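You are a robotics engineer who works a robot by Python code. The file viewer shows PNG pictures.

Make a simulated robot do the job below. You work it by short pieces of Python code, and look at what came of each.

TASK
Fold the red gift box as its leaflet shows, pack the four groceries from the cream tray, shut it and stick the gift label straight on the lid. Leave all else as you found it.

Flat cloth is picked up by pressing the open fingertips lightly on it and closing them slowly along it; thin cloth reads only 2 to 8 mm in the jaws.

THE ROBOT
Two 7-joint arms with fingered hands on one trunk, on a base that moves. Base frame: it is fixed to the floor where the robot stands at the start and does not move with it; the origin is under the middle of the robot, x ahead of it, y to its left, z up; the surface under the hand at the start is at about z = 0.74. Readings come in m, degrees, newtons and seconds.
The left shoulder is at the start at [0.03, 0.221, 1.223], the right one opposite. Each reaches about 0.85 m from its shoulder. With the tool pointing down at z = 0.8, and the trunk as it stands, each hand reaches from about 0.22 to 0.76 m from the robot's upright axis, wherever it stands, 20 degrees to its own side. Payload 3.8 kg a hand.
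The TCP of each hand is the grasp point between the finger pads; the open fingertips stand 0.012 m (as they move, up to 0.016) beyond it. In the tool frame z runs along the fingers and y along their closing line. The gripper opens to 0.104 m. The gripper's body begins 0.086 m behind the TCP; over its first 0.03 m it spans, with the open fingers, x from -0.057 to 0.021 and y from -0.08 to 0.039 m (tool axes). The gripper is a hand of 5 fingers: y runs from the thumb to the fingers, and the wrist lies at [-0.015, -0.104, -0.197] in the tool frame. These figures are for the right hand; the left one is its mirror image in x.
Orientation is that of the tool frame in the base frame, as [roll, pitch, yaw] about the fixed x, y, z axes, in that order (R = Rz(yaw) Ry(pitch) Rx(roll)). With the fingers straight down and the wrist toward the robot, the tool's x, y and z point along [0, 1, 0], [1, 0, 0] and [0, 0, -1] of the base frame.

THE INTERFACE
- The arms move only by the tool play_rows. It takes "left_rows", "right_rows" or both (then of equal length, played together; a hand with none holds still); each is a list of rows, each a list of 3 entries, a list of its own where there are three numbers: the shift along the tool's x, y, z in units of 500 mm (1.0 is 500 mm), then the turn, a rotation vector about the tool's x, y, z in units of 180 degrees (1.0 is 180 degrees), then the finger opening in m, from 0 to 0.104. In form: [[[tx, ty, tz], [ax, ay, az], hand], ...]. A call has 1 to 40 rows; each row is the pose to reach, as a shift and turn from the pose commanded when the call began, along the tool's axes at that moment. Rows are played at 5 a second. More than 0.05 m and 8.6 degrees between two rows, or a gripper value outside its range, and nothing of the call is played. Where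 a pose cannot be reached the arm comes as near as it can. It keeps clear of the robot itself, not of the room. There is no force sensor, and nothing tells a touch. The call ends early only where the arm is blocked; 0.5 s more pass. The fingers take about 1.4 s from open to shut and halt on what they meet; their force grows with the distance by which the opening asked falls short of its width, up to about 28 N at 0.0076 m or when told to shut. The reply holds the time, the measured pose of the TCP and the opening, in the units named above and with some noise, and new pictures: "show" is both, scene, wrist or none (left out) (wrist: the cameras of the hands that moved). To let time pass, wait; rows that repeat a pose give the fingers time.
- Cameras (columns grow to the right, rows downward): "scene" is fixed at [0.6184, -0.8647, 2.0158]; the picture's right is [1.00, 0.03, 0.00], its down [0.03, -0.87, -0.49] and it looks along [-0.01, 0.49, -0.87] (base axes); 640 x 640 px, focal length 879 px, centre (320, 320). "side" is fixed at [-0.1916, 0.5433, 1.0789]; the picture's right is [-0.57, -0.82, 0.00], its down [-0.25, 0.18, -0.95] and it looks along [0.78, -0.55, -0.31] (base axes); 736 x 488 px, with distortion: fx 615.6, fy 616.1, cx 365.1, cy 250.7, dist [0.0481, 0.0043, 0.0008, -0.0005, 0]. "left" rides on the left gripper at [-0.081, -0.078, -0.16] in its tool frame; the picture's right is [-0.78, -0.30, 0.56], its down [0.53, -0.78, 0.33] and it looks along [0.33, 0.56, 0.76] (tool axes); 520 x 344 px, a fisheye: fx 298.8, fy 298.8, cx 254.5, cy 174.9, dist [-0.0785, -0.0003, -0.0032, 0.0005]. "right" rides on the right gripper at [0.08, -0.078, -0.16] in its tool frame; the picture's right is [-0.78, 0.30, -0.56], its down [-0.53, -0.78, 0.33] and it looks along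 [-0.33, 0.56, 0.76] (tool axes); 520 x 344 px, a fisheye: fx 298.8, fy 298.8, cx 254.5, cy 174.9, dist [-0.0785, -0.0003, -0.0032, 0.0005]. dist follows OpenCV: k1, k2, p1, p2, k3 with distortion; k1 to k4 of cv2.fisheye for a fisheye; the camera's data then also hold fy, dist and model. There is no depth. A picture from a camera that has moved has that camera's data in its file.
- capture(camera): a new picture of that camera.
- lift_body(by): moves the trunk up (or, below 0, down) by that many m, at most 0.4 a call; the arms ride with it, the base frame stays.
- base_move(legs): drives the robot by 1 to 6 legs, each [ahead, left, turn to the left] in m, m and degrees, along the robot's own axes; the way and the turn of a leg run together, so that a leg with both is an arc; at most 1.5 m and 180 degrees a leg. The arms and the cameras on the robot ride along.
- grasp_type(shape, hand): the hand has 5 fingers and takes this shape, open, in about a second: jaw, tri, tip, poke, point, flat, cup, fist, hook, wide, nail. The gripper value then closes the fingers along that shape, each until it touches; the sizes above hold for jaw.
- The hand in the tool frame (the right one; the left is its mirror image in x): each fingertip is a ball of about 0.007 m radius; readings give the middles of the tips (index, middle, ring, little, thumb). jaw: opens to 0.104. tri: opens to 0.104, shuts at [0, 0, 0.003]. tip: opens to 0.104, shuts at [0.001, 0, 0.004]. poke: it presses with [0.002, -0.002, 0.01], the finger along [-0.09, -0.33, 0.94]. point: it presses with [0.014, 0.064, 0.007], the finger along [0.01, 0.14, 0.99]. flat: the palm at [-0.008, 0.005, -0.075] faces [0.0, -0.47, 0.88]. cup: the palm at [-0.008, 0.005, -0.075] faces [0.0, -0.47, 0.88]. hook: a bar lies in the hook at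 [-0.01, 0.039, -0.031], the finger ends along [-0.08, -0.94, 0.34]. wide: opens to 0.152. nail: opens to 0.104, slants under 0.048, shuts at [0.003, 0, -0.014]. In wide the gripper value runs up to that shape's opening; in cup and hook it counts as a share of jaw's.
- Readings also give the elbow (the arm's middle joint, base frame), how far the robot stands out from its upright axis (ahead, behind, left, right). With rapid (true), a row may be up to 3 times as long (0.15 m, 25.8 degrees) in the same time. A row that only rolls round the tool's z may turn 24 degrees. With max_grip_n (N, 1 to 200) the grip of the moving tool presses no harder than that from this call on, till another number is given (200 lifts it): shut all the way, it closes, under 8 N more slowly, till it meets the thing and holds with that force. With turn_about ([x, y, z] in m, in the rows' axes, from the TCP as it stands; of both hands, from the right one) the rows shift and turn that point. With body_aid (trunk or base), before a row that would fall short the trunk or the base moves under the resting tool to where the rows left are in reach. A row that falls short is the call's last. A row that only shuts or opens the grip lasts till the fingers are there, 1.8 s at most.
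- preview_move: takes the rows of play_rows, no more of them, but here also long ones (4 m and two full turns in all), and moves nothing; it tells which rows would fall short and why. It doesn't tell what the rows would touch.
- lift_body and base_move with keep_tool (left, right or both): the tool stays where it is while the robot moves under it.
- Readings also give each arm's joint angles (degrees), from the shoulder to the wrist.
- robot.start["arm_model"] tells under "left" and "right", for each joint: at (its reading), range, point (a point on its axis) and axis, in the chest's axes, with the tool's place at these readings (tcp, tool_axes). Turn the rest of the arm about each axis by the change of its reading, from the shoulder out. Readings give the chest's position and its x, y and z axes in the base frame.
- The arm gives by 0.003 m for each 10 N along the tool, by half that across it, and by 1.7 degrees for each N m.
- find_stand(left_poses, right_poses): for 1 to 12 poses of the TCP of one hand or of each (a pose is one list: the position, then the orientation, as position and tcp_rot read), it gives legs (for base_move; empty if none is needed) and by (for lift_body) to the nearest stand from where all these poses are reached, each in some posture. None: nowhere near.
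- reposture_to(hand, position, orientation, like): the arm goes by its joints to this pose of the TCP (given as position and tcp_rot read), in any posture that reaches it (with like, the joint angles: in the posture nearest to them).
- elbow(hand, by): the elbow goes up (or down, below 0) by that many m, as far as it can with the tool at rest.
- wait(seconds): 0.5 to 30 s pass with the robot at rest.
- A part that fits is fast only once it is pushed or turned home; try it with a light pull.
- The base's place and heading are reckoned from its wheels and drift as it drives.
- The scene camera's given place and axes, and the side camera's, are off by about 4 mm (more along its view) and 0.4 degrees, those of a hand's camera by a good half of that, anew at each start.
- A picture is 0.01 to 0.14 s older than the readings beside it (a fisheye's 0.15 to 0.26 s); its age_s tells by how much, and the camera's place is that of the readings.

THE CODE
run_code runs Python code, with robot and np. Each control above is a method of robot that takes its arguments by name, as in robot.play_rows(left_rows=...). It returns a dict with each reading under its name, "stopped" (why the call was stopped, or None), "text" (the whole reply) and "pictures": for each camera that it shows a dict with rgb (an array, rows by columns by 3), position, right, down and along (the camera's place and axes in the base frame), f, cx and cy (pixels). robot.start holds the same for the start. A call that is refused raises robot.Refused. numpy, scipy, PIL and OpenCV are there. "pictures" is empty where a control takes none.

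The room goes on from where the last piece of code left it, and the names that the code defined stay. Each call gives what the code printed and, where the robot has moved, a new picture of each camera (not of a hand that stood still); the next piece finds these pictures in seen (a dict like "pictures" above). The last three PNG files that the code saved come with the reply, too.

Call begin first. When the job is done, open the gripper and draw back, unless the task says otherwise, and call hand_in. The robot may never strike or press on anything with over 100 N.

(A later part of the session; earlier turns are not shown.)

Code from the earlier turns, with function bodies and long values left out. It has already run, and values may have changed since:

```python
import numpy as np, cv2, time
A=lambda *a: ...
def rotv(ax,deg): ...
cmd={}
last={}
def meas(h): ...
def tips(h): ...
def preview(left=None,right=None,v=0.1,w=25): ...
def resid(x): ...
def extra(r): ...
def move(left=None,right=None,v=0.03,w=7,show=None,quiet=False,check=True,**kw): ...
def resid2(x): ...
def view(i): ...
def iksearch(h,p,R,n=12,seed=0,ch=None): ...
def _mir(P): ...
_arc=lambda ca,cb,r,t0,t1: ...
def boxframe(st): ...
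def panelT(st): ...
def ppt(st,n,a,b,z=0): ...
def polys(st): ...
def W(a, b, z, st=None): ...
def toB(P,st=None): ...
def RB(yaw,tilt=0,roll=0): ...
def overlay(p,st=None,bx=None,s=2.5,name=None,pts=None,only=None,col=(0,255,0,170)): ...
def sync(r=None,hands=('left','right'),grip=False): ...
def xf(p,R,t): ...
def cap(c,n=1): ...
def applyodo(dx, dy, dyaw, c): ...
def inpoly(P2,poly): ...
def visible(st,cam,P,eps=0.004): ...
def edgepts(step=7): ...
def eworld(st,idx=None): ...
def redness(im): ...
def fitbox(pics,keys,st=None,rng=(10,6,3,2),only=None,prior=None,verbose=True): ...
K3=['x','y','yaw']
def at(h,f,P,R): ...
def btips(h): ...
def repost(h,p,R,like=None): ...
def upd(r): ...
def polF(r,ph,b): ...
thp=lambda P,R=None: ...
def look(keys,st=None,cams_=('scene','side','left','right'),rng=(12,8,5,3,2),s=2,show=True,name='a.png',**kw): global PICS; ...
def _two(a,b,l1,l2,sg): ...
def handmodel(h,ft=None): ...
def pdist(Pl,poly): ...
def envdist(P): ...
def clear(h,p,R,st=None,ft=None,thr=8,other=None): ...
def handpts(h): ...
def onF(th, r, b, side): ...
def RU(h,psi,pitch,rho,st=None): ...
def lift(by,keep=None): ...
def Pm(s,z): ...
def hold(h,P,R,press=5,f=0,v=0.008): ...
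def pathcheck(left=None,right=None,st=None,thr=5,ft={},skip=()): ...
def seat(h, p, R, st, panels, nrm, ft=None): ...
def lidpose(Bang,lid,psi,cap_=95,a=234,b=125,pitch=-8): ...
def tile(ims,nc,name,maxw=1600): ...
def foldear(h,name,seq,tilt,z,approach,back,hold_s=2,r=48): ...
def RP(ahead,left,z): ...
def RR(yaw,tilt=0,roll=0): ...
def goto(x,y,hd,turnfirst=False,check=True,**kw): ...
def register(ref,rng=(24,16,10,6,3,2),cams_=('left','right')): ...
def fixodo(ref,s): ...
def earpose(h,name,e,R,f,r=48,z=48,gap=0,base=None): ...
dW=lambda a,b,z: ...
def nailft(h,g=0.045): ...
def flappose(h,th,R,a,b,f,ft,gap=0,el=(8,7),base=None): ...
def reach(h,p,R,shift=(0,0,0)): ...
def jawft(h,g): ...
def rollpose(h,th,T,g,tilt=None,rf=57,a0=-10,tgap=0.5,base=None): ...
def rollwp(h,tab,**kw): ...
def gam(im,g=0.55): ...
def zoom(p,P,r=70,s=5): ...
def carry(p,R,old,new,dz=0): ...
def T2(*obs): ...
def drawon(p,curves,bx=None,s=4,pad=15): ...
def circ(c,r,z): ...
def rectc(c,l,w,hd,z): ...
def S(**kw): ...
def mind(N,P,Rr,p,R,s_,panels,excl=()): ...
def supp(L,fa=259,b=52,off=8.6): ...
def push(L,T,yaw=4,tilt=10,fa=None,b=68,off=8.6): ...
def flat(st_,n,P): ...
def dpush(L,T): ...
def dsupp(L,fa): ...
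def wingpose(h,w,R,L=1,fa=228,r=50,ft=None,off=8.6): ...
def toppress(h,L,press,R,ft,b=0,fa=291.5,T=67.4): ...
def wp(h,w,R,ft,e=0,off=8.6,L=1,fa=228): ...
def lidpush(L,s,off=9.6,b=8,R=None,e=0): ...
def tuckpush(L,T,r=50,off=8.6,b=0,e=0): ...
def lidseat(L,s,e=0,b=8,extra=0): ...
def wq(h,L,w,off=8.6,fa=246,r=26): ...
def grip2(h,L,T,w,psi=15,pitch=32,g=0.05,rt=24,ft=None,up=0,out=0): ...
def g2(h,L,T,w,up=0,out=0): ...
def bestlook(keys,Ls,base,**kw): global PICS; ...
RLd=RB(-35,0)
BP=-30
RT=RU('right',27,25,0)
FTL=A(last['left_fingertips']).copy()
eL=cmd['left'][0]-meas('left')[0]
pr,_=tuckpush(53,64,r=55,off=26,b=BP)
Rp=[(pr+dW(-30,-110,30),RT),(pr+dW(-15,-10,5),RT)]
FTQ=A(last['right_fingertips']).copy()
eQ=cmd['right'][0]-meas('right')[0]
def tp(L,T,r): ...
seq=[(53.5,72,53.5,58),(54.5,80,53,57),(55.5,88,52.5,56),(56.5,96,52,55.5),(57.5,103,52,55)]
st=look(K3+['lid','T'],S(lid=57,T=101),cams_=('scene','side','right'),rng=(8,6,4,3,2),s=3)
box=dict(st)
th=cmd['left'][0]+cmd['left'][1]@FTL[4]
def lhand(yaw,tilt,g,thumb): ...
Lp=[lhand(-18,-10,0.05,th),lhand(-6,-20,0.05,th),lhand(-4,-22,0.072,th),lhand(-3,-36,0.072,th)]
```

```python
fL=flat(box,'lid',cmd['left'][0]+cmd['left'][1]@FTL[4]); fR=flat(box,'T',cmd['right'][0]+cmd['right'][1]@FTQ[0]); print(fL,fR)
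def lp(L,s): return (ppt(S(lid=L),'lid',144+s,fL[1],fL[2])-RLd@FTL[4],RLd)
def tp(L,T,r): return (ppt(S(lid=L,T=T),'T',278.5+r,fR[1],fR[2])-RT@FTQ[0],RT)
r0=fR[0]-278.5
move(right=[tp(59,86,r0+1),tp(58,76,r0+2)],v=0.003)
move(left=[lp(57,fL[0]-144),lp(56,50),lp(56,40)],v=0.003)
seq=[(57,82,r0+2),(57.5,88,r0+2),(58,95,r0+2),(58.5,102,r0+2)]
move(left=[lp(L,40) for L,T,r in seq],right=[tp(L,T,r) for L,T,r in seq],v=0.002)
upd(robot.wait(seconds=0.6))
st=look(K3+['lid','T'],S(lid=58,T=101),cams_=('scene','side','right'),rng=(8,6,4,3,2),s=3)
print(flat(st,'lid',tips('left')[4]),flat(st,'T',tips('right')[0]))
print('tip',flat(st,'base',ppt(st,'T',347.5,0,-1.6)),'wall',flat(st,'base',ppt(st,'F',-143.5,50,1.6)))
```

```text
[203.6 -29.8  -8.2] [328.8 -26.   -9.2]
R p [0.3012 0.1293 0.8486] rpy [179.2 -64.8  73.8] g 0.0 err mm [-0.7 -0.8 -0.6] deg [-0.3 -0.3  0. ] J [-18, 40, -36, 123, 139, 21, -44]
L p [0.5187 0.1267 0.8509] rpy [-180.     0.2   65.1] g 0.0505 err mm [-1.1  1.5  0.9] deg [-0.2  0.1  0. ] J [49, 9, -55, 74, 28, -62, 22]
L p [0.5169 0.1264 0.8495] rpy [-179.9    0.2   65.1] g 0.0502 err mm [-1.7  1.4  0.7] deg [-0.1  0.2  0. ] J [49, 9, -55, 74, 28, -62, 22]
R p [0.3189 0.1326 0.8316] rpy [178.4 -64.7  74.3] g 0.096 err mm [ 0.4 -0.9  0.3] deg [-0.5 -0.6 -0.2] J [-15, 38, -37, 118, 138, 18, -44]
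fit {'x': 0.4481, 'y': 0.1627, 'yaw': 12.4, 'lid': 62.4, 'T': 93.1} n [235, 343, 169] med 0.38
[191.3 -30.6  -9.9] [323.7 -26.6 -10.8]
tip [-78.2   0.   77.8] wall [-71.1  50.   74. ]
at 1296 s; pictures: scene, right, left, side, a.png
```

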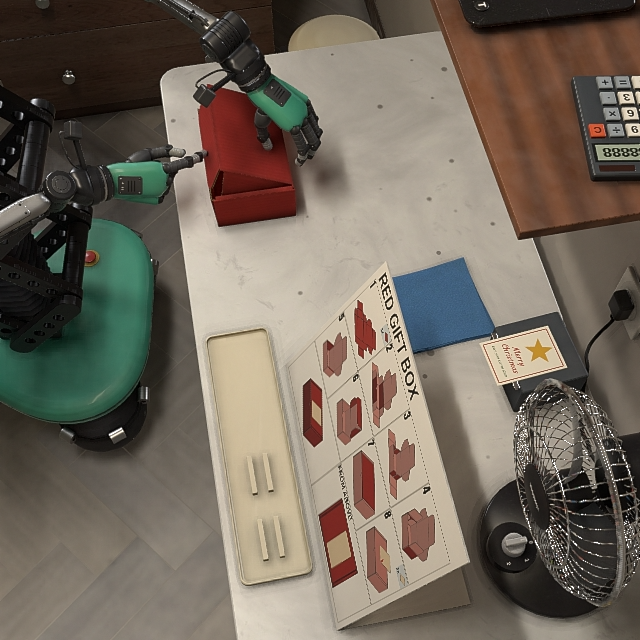

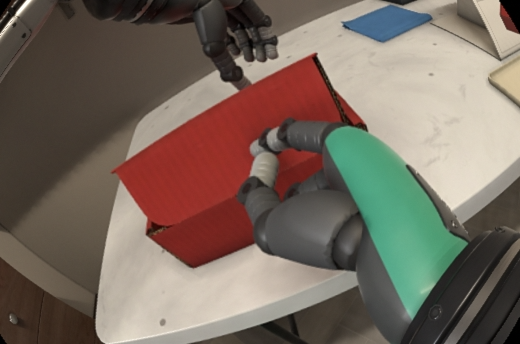

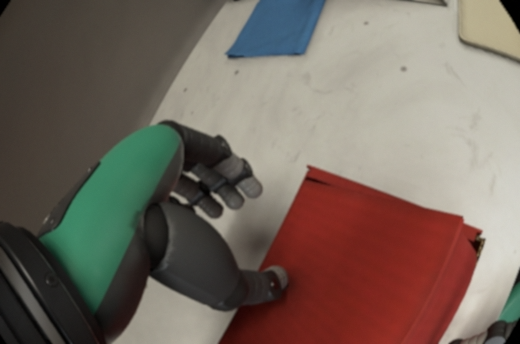

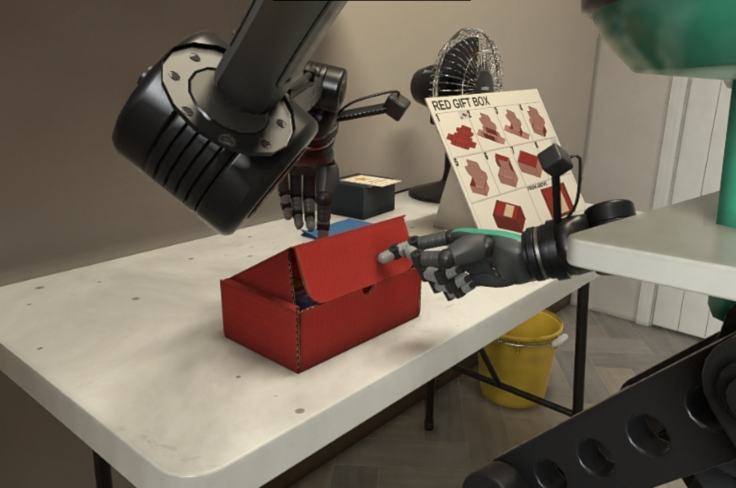

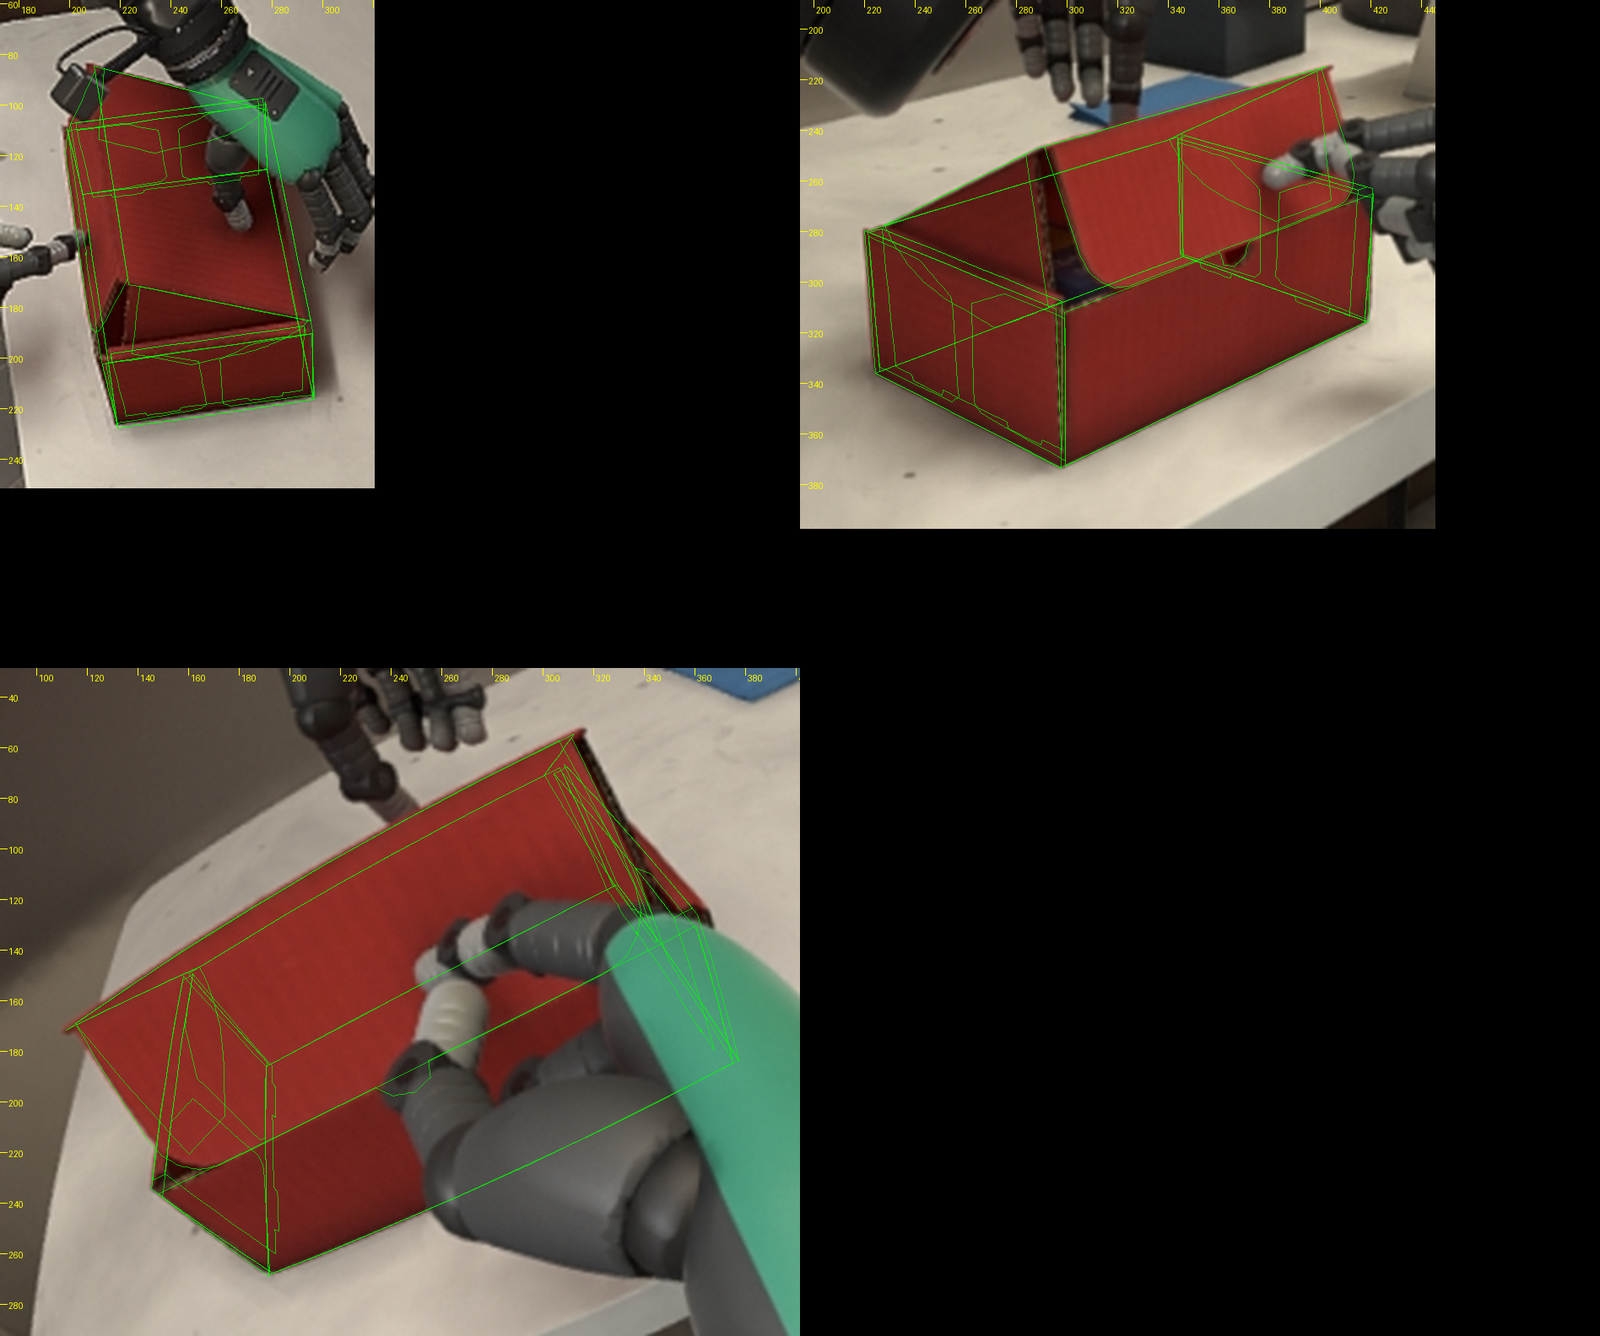

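```python
box=dict(st); box['x']-=0.001
move(right=[tp(61,84,47),tp(59,72,49),tp(55,58,52)],v=0.004)
move(left=[(cmd['left'][0]+dW(8,0,14),)],right=[(cmd['right'][0]+dW(-25,-10,15),)],v=0.004)
move(left=[(cmd['left'][0]+dW(0,70,50),)],v=0.02)
upd(robot.wait(seconds=0.6))
st=look(K3+['lid','T'],S(lid=51,T=66),cams_=('scene','side','right'),rng=(8,6,4,3,2),s=3); box=dict(st)
def backstop(L,s,yaw,roll,b=40,gap=0.5,zf=62,off=9.0):
    from scipy.optimize import least_squares
    th=ppt(S(lid=L),'lid',144+s,b,-off)
    def mk(x):
        R=rotv(dW(1,0,0),-roll+1e-9)@RB(yaw,x[0]); ft=jawft('left',x[1]/1000); p=th-R@ft[4]; return p,R,ft
    def f(x):
        p,R,ft=mk(x); F=p+ft[:3]@R.T; T=panelT(box); d=((F-T['B'][1])@T['B'][0])[:,2]*1000
        return [d.max()+8.6+gap, toB(F[0])[2]-zf]
    x=least_squares(f,[-40,60]).x; p,R,ft=mk(x); return p,R,x[1]/1000,x[0]
for s in (62,80):
  for yaw,roll in [(-5,0),(-5,20),(-20,15),(-35,15),(-20,30)]:
    p,R,g,tl=backstop(59,s,yaw,roll)
    print(s,yaw,roll,round(g,3),round(tl),np.round(toB(p+jawft('left',g)[:4]@R.T)).astype(int).tolist(),reach('left',p,R),clear('left',p,R,S(lid=59),jawft('left',g),thr=5))
```

```text
R p [0.305  0.131  0.8711] rpy [179.1 -64.6  73.9] g 0.0001 err mm [-0.  -0.1 -1.9] deg [-0.5 -0.3  0. ] J [-15, 44, -38, 127, 144, 25, -46]
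L p [0.5254 0.1284 0.8628] rpy [-180.     0.2   65.1] g 0.05 err mm [-1.   1.7  0. ] deg [-0.2  0.1  0. ] J [50, 9, -54, 74, 29, -63, 21]
R p [0.2826 0.1163 0.8869] rpy [179.4 -64.6  73.6] g 0.0001 err mm [-0.2  0.2 -1.1] deg [-0.5 -0.1 -0. ] J [-22, 48, -34, 133, 141, 25, -44]
L p [0.5096 0.1967 0.9134] rpy [-180.     0.2   65.1] g 0.05 err mm [-1.6  1.7  0.6] deg [-0.2  0.1  0. ] J [50, 21, -50, 89, 36, -70, 19]
fit {'x': 0.4464, 'y': 0.1625, 'yaw': 12.6, 'lid': 56.1, 'T': 71.6} n [359, 390, 172] med 0.53
62 -5 0 0.066 -43 [[80, 29, 62], [82, 46, 62], [87, 62, 64], [97, 76, 72]] ([73, -11, -48, 11, 43, -82, 23], 0.0004) B:indextip+1,middletip+2 | lid:thtip-1
62 -5 20 0.071 -46 [[80, 8, 62], [82, 24, 56], [87, 40, 52], [97, 55, 55]] ([66, -2, -42, 21, 57, -81, 15], 0.0001) B:indextip+1,middletip+3 | lid:thtip-1
62 -20 15 0.076 -45 [[80, -3, 62], [86, 13, 58], [95, 27, 56], [109, 39, 61]] ([72, -9, -47, 11, 55, -78, 2], 0.0018) B:indextip+1 | lid:thtip+0
62 -35 15 0.087 -43 [[80, -23, 62], [90, -10, 58], [102, 1, 57], [118, 10, 63]] ([71, -10, -50, 15, 56, -77, -8], 0.0001) B:indextip+1 | lid:thtip+0
62 -20 30 0.087 -51 [[80, -23, 62], [86, -9, 54], [95, 4, 48], [109, 16, 49]] ([73, -9, -43, 4, 66, -78, -10], 0.0185) B:indextip+1 | lid:thtip-1
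80 -5 0 0.083 -41 [[80, 28, 62], [82, 45, 62], [86, 60, 64], [96, 74, 73]] ([64, -2, -49, 36, 42, -90, 32], 0.0002) B:indextip+1,middletip+2 | lid:thtip+0
80 -5 20 0.089 -44 [[80, 4, 62], [82, 19, 56], [87, 35, 53], [97, 51, 55]] ([60, 3, -42, 39, 56, -83, 22], 0.0) B:indextip+1,middletip+3 | lid:thtip+0
80 -20 15 0.095 -43 [[80, -11, 62], [86, 4, 58], [95, 18, 56], [108, 31, 61]] ([64, -1, -48, 33, 54, -82, 11], 0.0002) B:indextip+1 | lid:thtip+0
80 -35 15 0.11 -41 [[80, -37, 62], [90, -24, 58], [102, -12, 58], [118, -3, 64]] ([65, -3, -51, 33, 55, -80, 0], 0.0002) B:indextip+1 | lid:thtip+0,indextip+5
80 -20 30 0.108 -49 [[80, -35, 62], [86, -21, 54], [95, -8, 48], [109, 5, 49]] ([72, -8, -42, 6, 66, -77, -9], 0.0044) B:indextip+1 | lid:thtip+0
at 1303 s; pictures: scene, right, left, side, a.png
```

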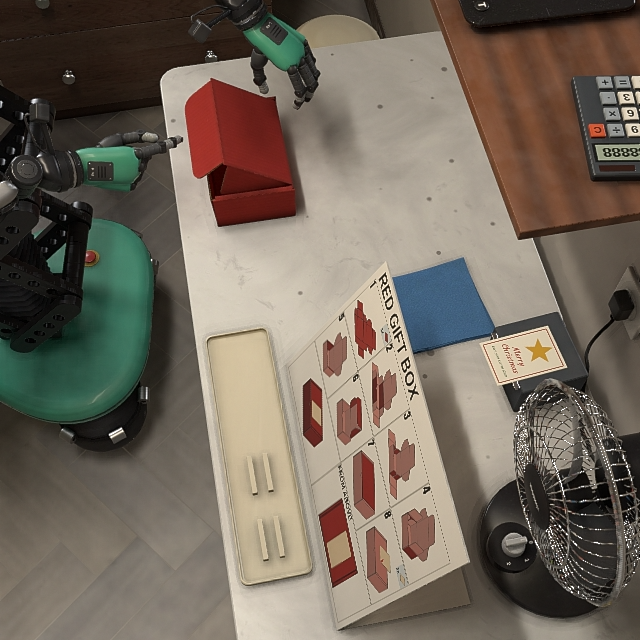

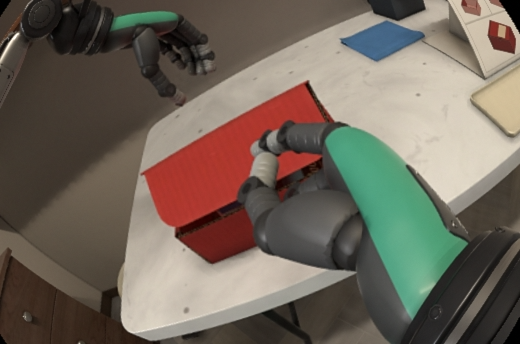

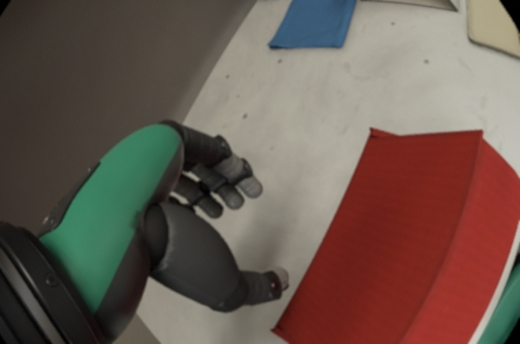

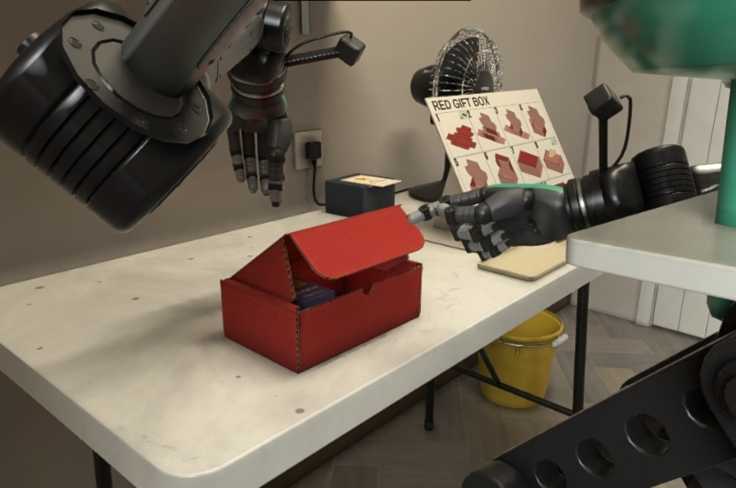

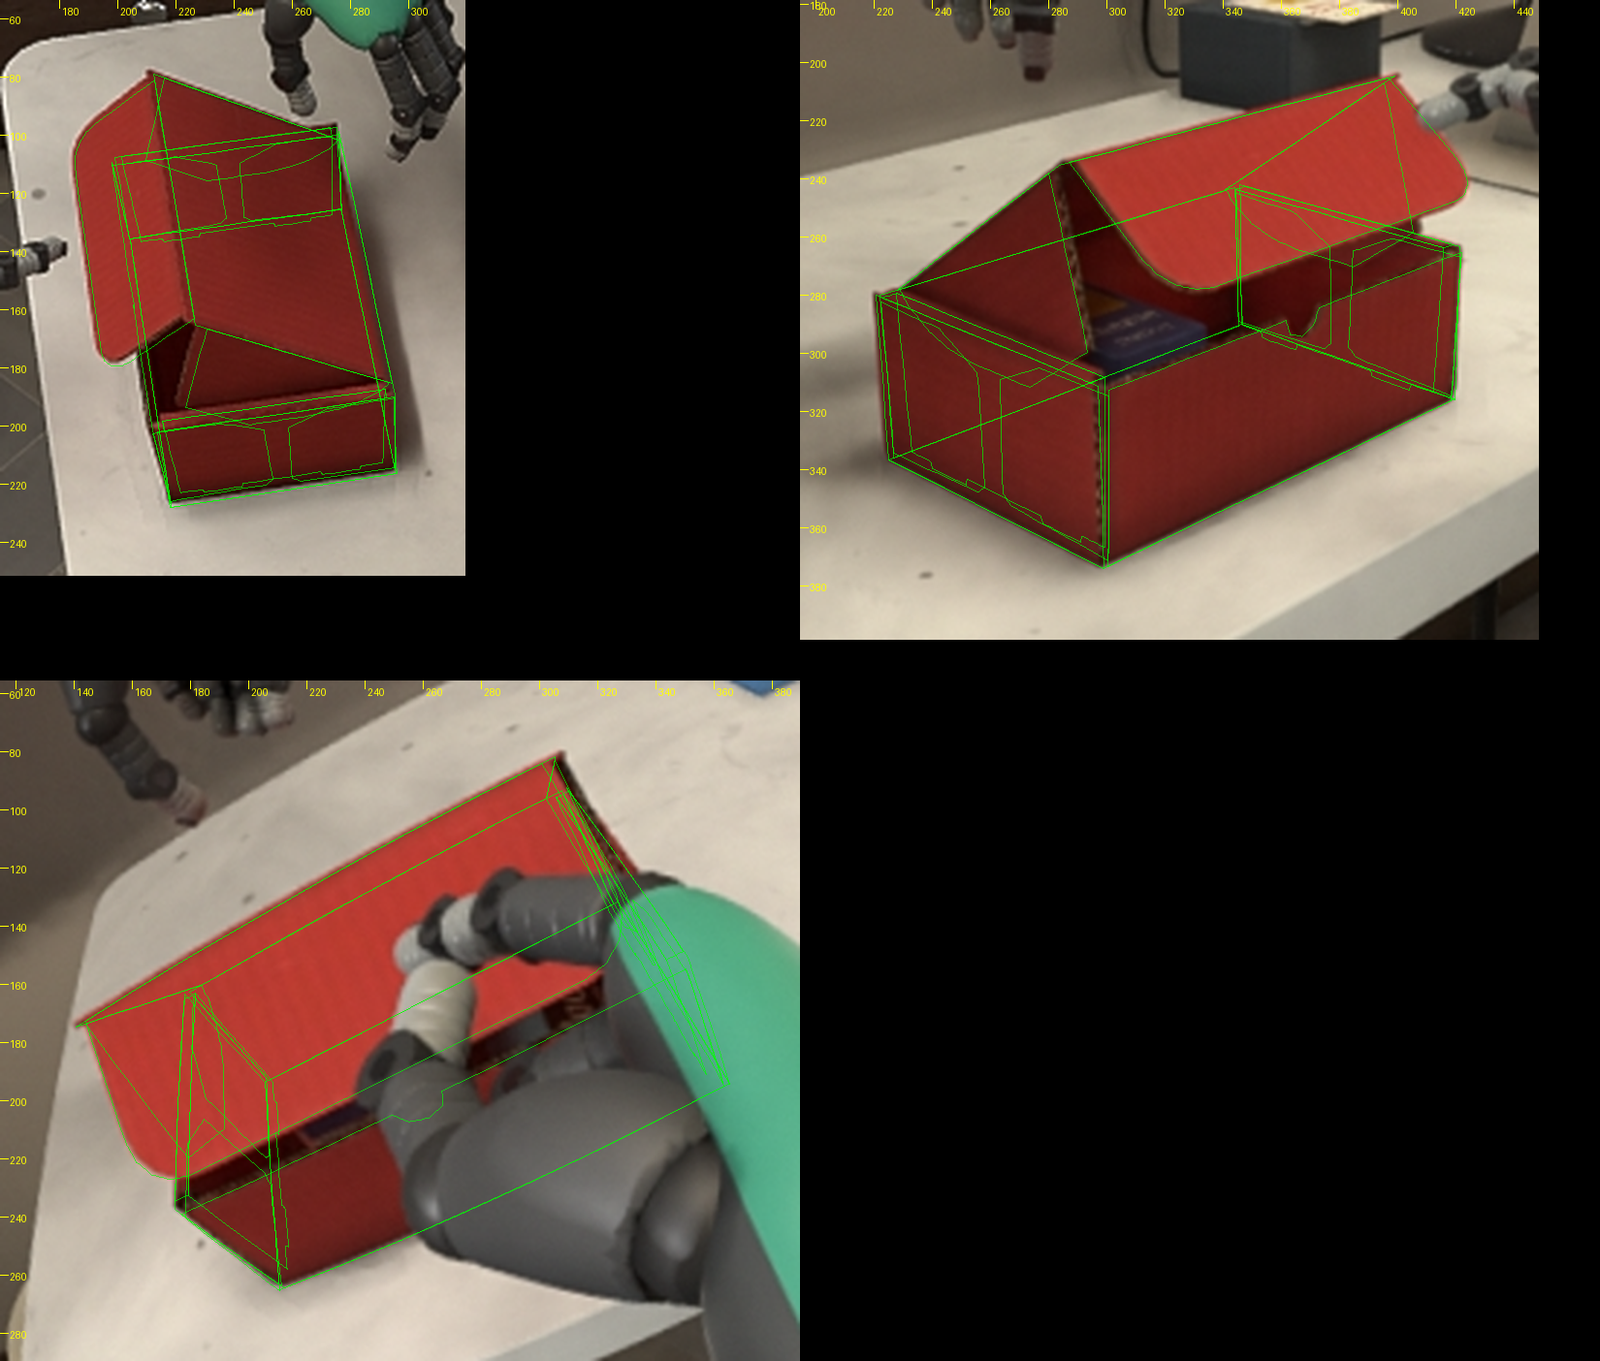

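```python
pB,RBk,gB,tl=backstop(57,80,-5,18,b=30,gap=0.5,zf=64); print(gB,tl)
FTB=jawft('left',gB)
Lp=[(pB+dW(10,20,70),rotv(dW(1,0,0),-8)@RB(-15,-25),gB),(pB+dW(10,0,22),RBk,gB)]
pathcheck(left=Lp+[(pB+dW(6,0,2),RBk)],ft={'left':FTB},thr=10)
move(left=Lp,v=0.02)
FTB=A(last['left_fingertips']).copy(); eL=cmd['left'][0]-meas('left')[0]; print(eL)
pB=ppt(S(lid=57),'lid',224,30,-9)-RBk@FTB[4]
print(flat(box,'B',pB+FTB[:3]@RBk.T))
move(left=[(pB+eL+dW(6,0,0),)],v=0.004); move(left=[(pB+eL,)],v=0.002)
print(flat(box,'B',tips('left')[:3]),flat(box,'lid',tips('left')[4]))
def tp(L,T,r,off=9.2): return (ppt(S(lid=L,T=T),'T',278.5+r,5,-off)-RT@FTQ[0],RT)
move(right=[tp(57,71,54,off=22)],v=0.01)
upd(robot.wait(seconds=0.6))
st=look(K3+['lid','T'],S(lid=57),cams_=('scene','side','right'),rng=(6,4,3,2),s=3)
```

```text
0.08725931455607809 -44.55314732039111
check left {'B': (7, 'indextip+7,middletip+9', '18/18'), 'lid': (3, 'thtip+3,indextip+9', '18/18')}
L p [0.4975 0.1928 0.8617] rpy [-136.8   18.2   97.2] g 0.0886 err mm [-1.5  1.7  1.8] deg [-0.3  0.2 -0.2] J [64, 0, -39, 33, 53, -86, 22]
[ 0.0015 -0.0017 -0.0018]
[[131.7  -4.5 -10.4]
 [126.2  11.5 -11.5]
 [123.4  26.1 -14.2]]
L p [0.4968 0.1899 0.8356] rpy [-137.    18.1   97.1] g 0.0886 err mm [-0.3  2.  -0.5] deg [-0.2  0.  -0.2] J [65, -2, -45, 27, 57, -81, 20]
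L p [0.4897 0.1889 0.8364] rpy [-137.    18.1   97.1] g 0.0886 err mm [-1.6  2.3  0.3] deg [-0.2  0.  -0.2] J [63, 0, -45, 33, 57, -82, 22]
[[130.2  -4.1 -10.4]
 [124.7  11.8 -11.5]
 [121.8  26.5 -14.2]] [223.1  30.9  -6.7]
R p [0.291  0.1604 0.8646] rpy [179.5 -64.7  73.4] g 0.0001 err mm [ 0.6  1.  -0.6] deg [-0.3 -0.1 -0.1] J [-15, 38, -41, 126, 140, 26, -48]
fit {'x': 0.4467, 'y': 0.1624, 'yaw': 12.6, 'lid': 56.1, 'T': 71.0} n [349, 386, 164] med 0.48
at 1311 s; pictures: scene, right, left, side, a.png
```

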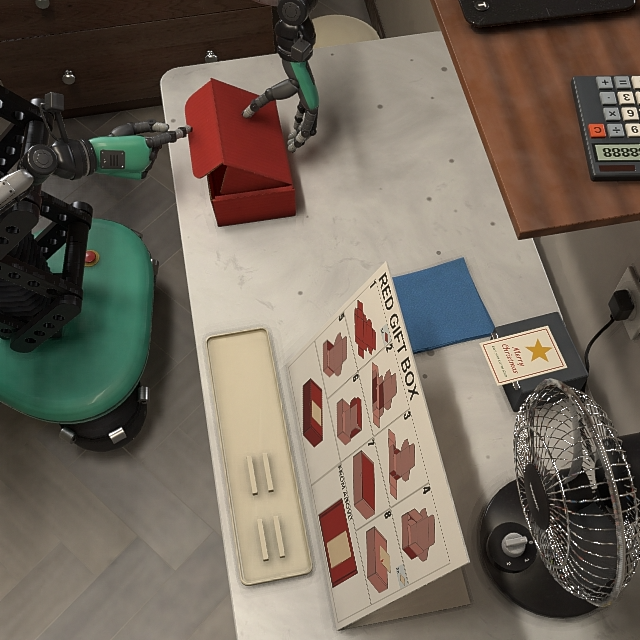

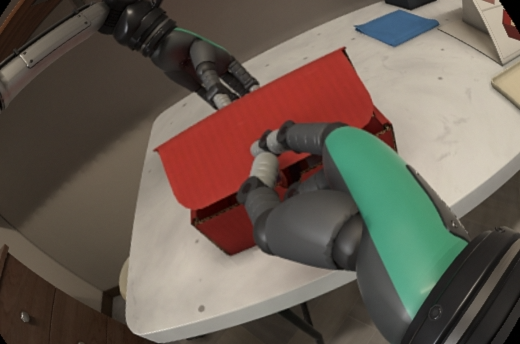

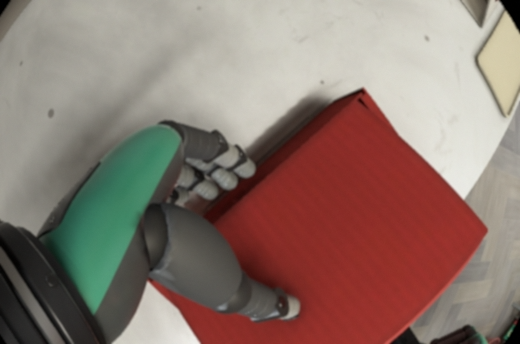

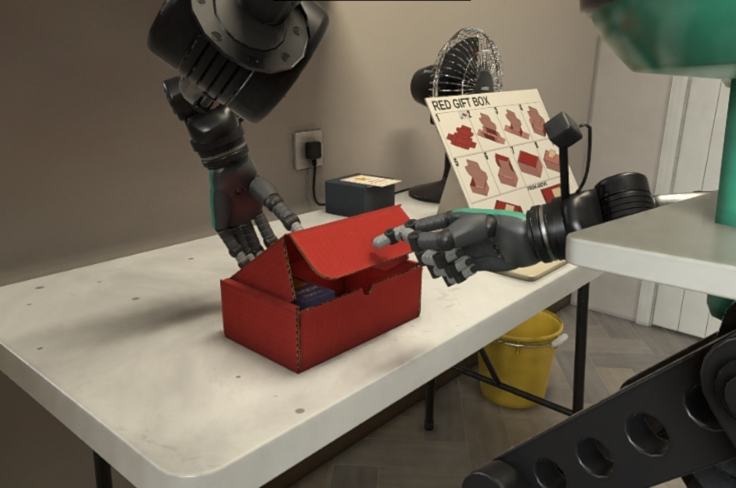

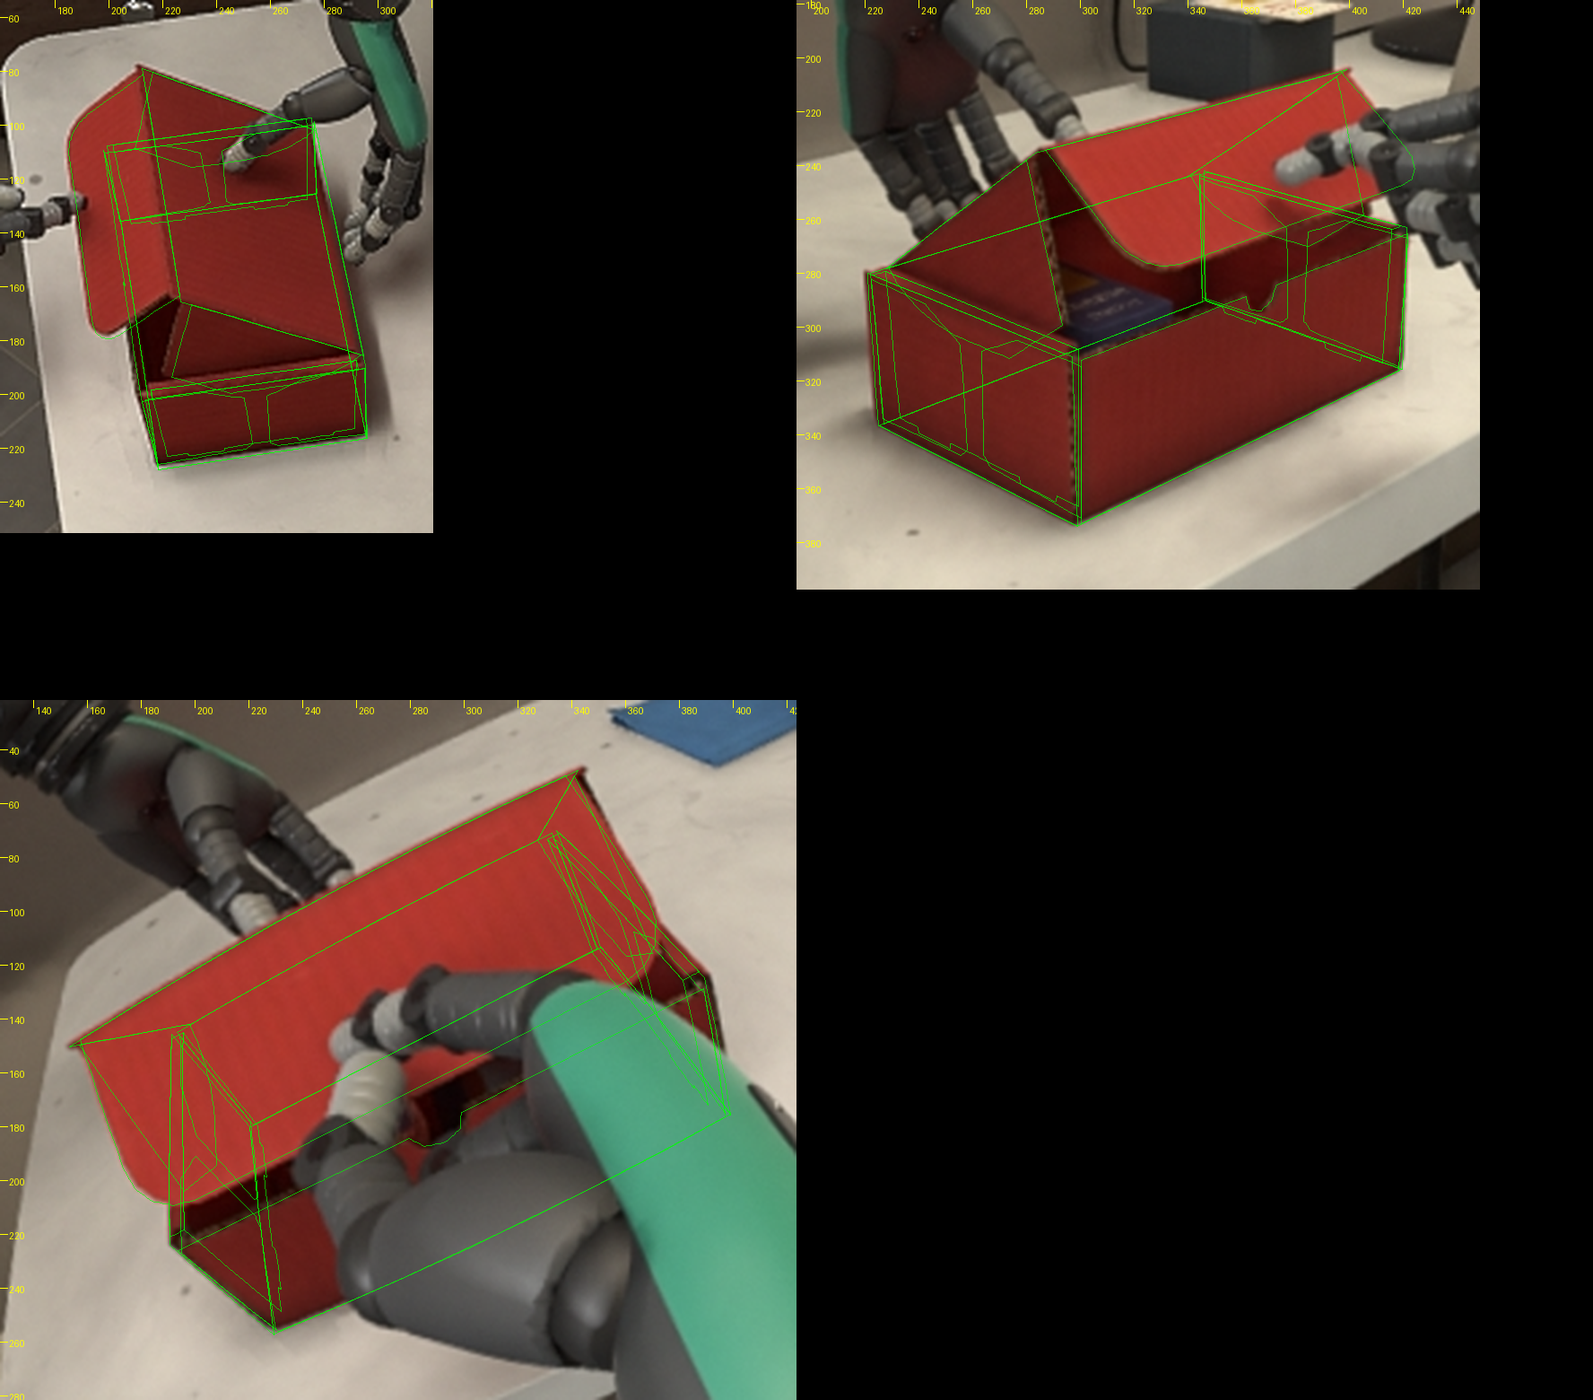

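```python
move(left=[(cmd['left'][0]+dW(-3,0,0),)],v=0.002)
move(right=[tp(L,T,r) for L,T,r in [(57,71,54),(57,80,53.5),(57,88,53),(57.5,96,52.5),(57.5,104,52)]],v=0.002)
upd(robot.wait(seconds=0.6))
st=look(K3+['lid','T'],S(lid=58,T=101),cams_=('scene','side','right'),rng=(8,6,4,3,2),s=3)
print(flat(st,'B',tips('left')[:3]),flat(st,'lid',tips('left')[4]),flat(st,'T',tips('right')[0]))
print('tip',flat(st,'base',ppt(st,'T',347.5,0,-1.6)),'wall',flat(st,'base',ppt(st,'F',-143.5,50,1.6)))
```

```text
L p [0.4882 0.1879 0.8362] rpy [-136.7   18.1   97.1] g 0.0885 err mm [-0.2  2.   0.1] deg [-0.2  0.3 -0.3] J [62, 1, -45, 34, 57, -83, 23]
R p [0.3182 0.1676 0.8332] rpy [178.9 -64.7  74. ] g 0.0963 err mm [-1.1  1.8  0.1] deg [-0.4 -0.4 -0.1] J [-10, 34, -42, 116, 139, 22, -47]
fit {'x': 0.4521, 'y': 0.1628, 'yaw': 13.3, 'lid': 59.0, 'T': 96.6} n [311, 342, 186] med 0.45
[[128.3  -5.   -3.8]
 [124.3  11.5  -4.4]
 [121.5  26.1  -7.3]] [228.4  31.5  -6.8] [329.2  10.2  -9. ]
tip [-74.    0.   84.5] wall [-71.1  50.   74. ]
at 1317 s; pictures: scene, right, side, a.png
```

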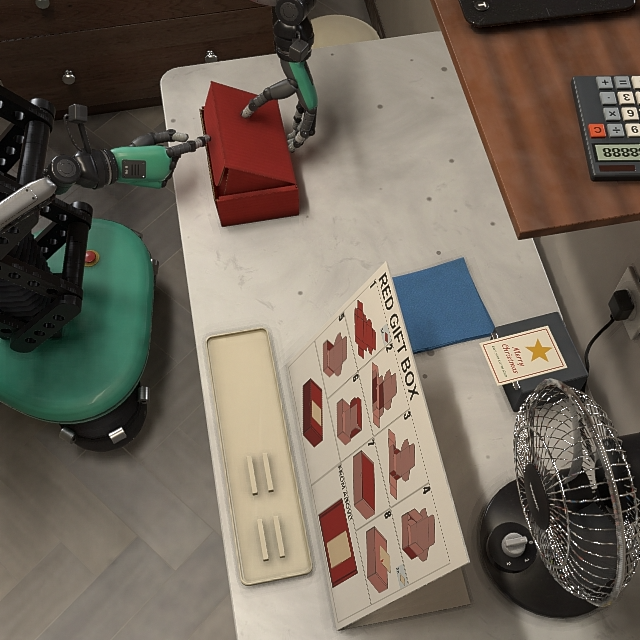

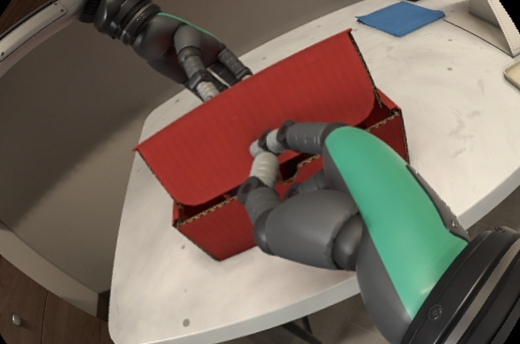

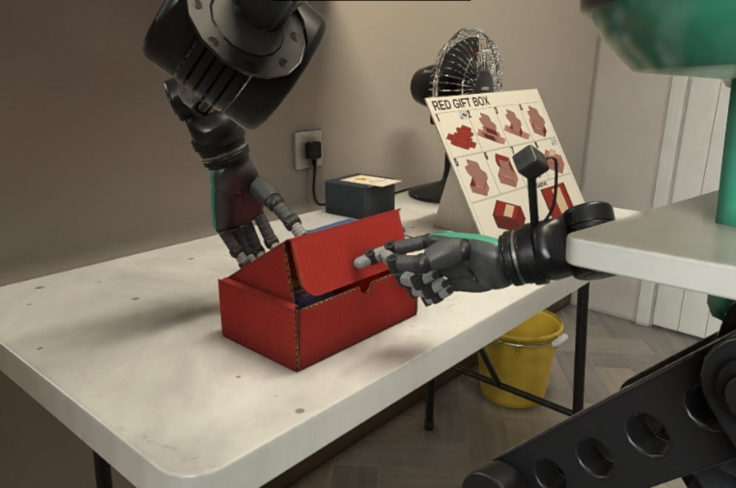

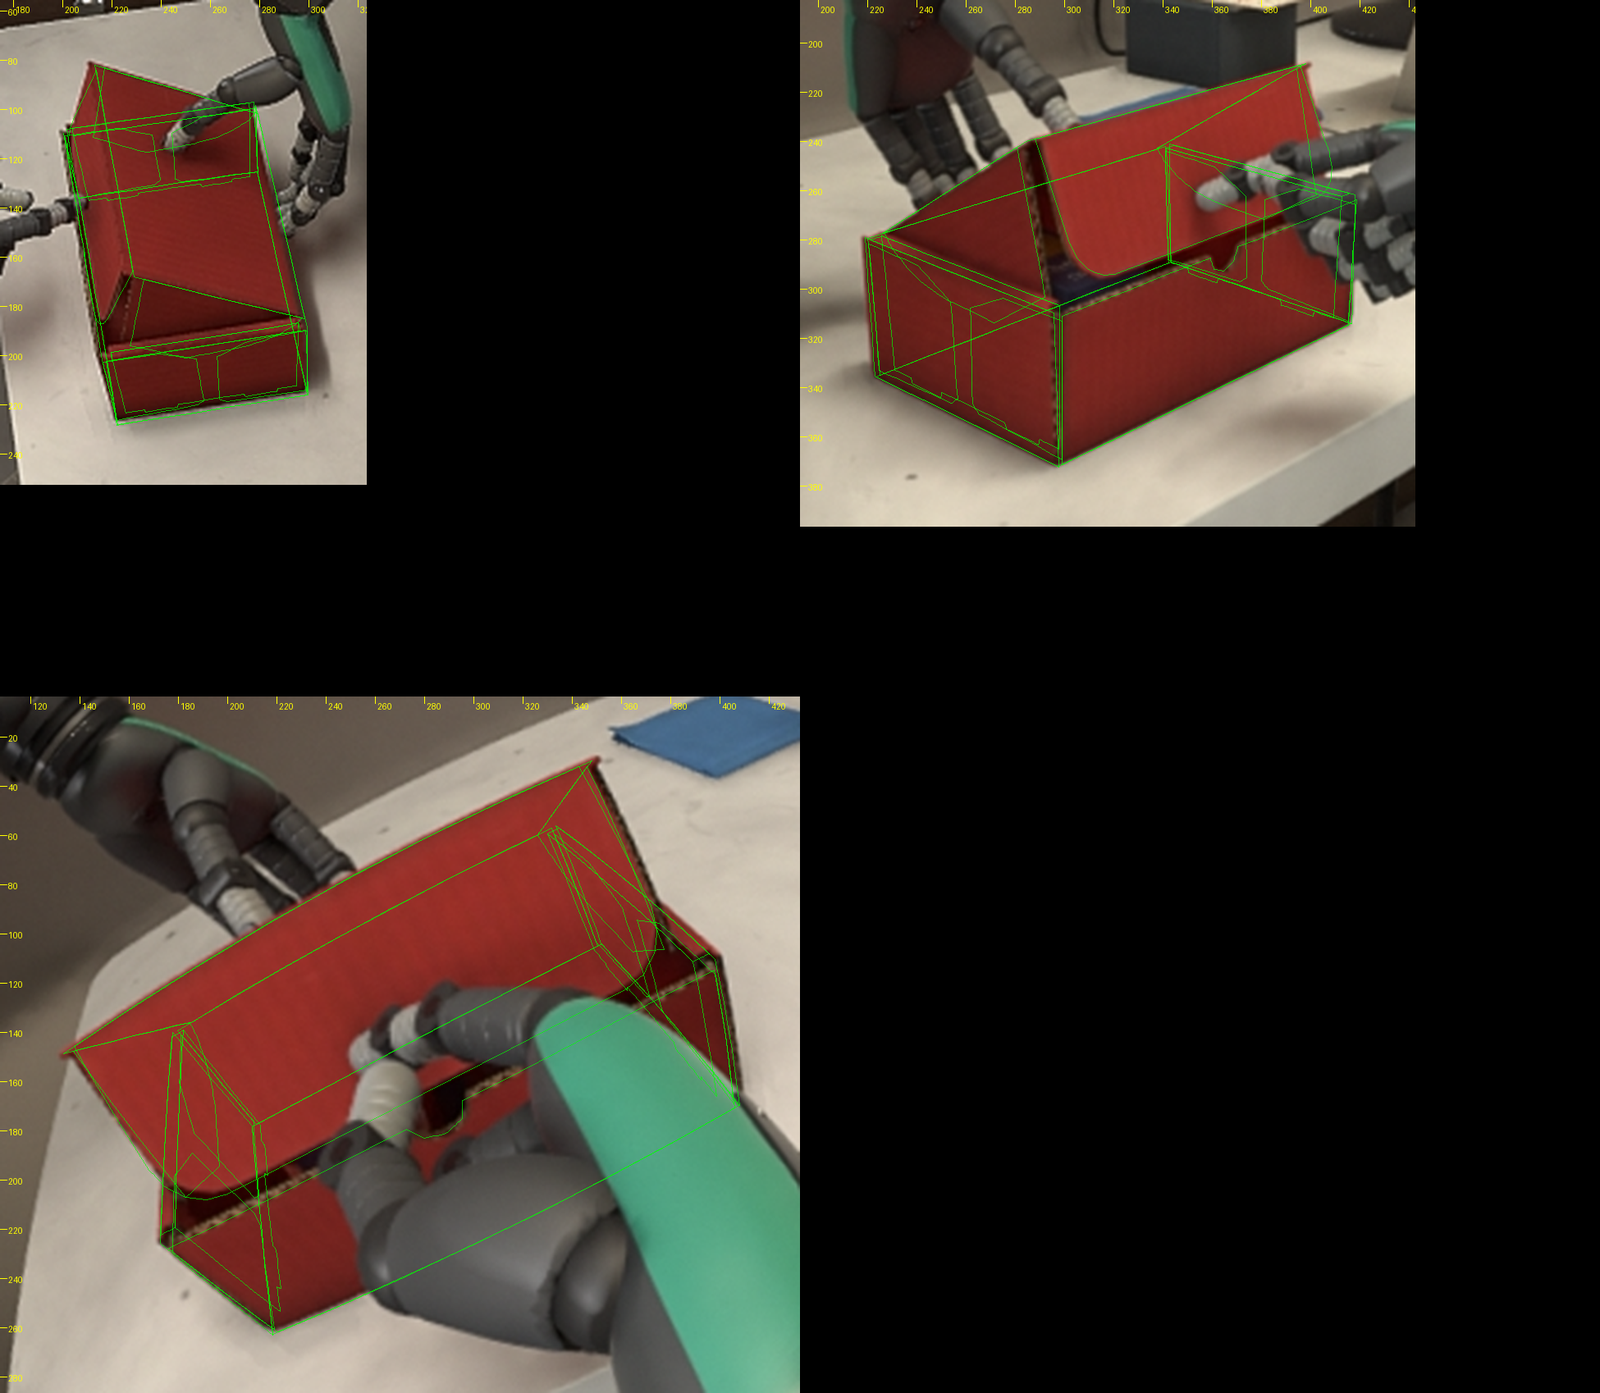

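```python
box=dict(st)
move(right=[(cmd['right'][0]+dW(6,0,-1.5),)],v=0.0015)
upd(robot.wait(seconds=0.6))
st=look(K3+['lid','T'],S(lid=59,T=103),cams_=('scene','side','right'),rng=(6,4,3,2),s=3)
print(flat(st,'B',tips('left')[:3]),flat(st,'lid',tips('left')[4]),flat(st,'T',tips('right')[0]))
print('tip',flat(st,'base',ppt(st,'T',347.5,0,-1.6)),'wall',flat(st,'base',ppt(st,'F',-143.5,50,1.6)))
```

```text
R p [0.323  0.1681 0.8301] rpy [179.  -64.7  74.1] g 0.0 err mm [-2.1  1.  -1.5] deg [-0.4 -0.3  0.1] J [-9, 34, -42, 115, 140, 22, -47]
fit {'x': 0.4521, 'y': 0.1626, 'yaw': 13.4, 'lid': 58.8, 'T': 106.0} n [374, 334, 207] med 0.45
[[129.5  -4.6  -2.7]
 [124.3  11.5  -4.6]
 [121.5  26.1  -7.6]] [228.2  31.5  -6.6] [329.1   8.8 -10.6]
tip [-63.5   0.   80.9] wall [-71.1  50.   74. ]
at 1319 s; pictures: scene, right, side, a.png
```

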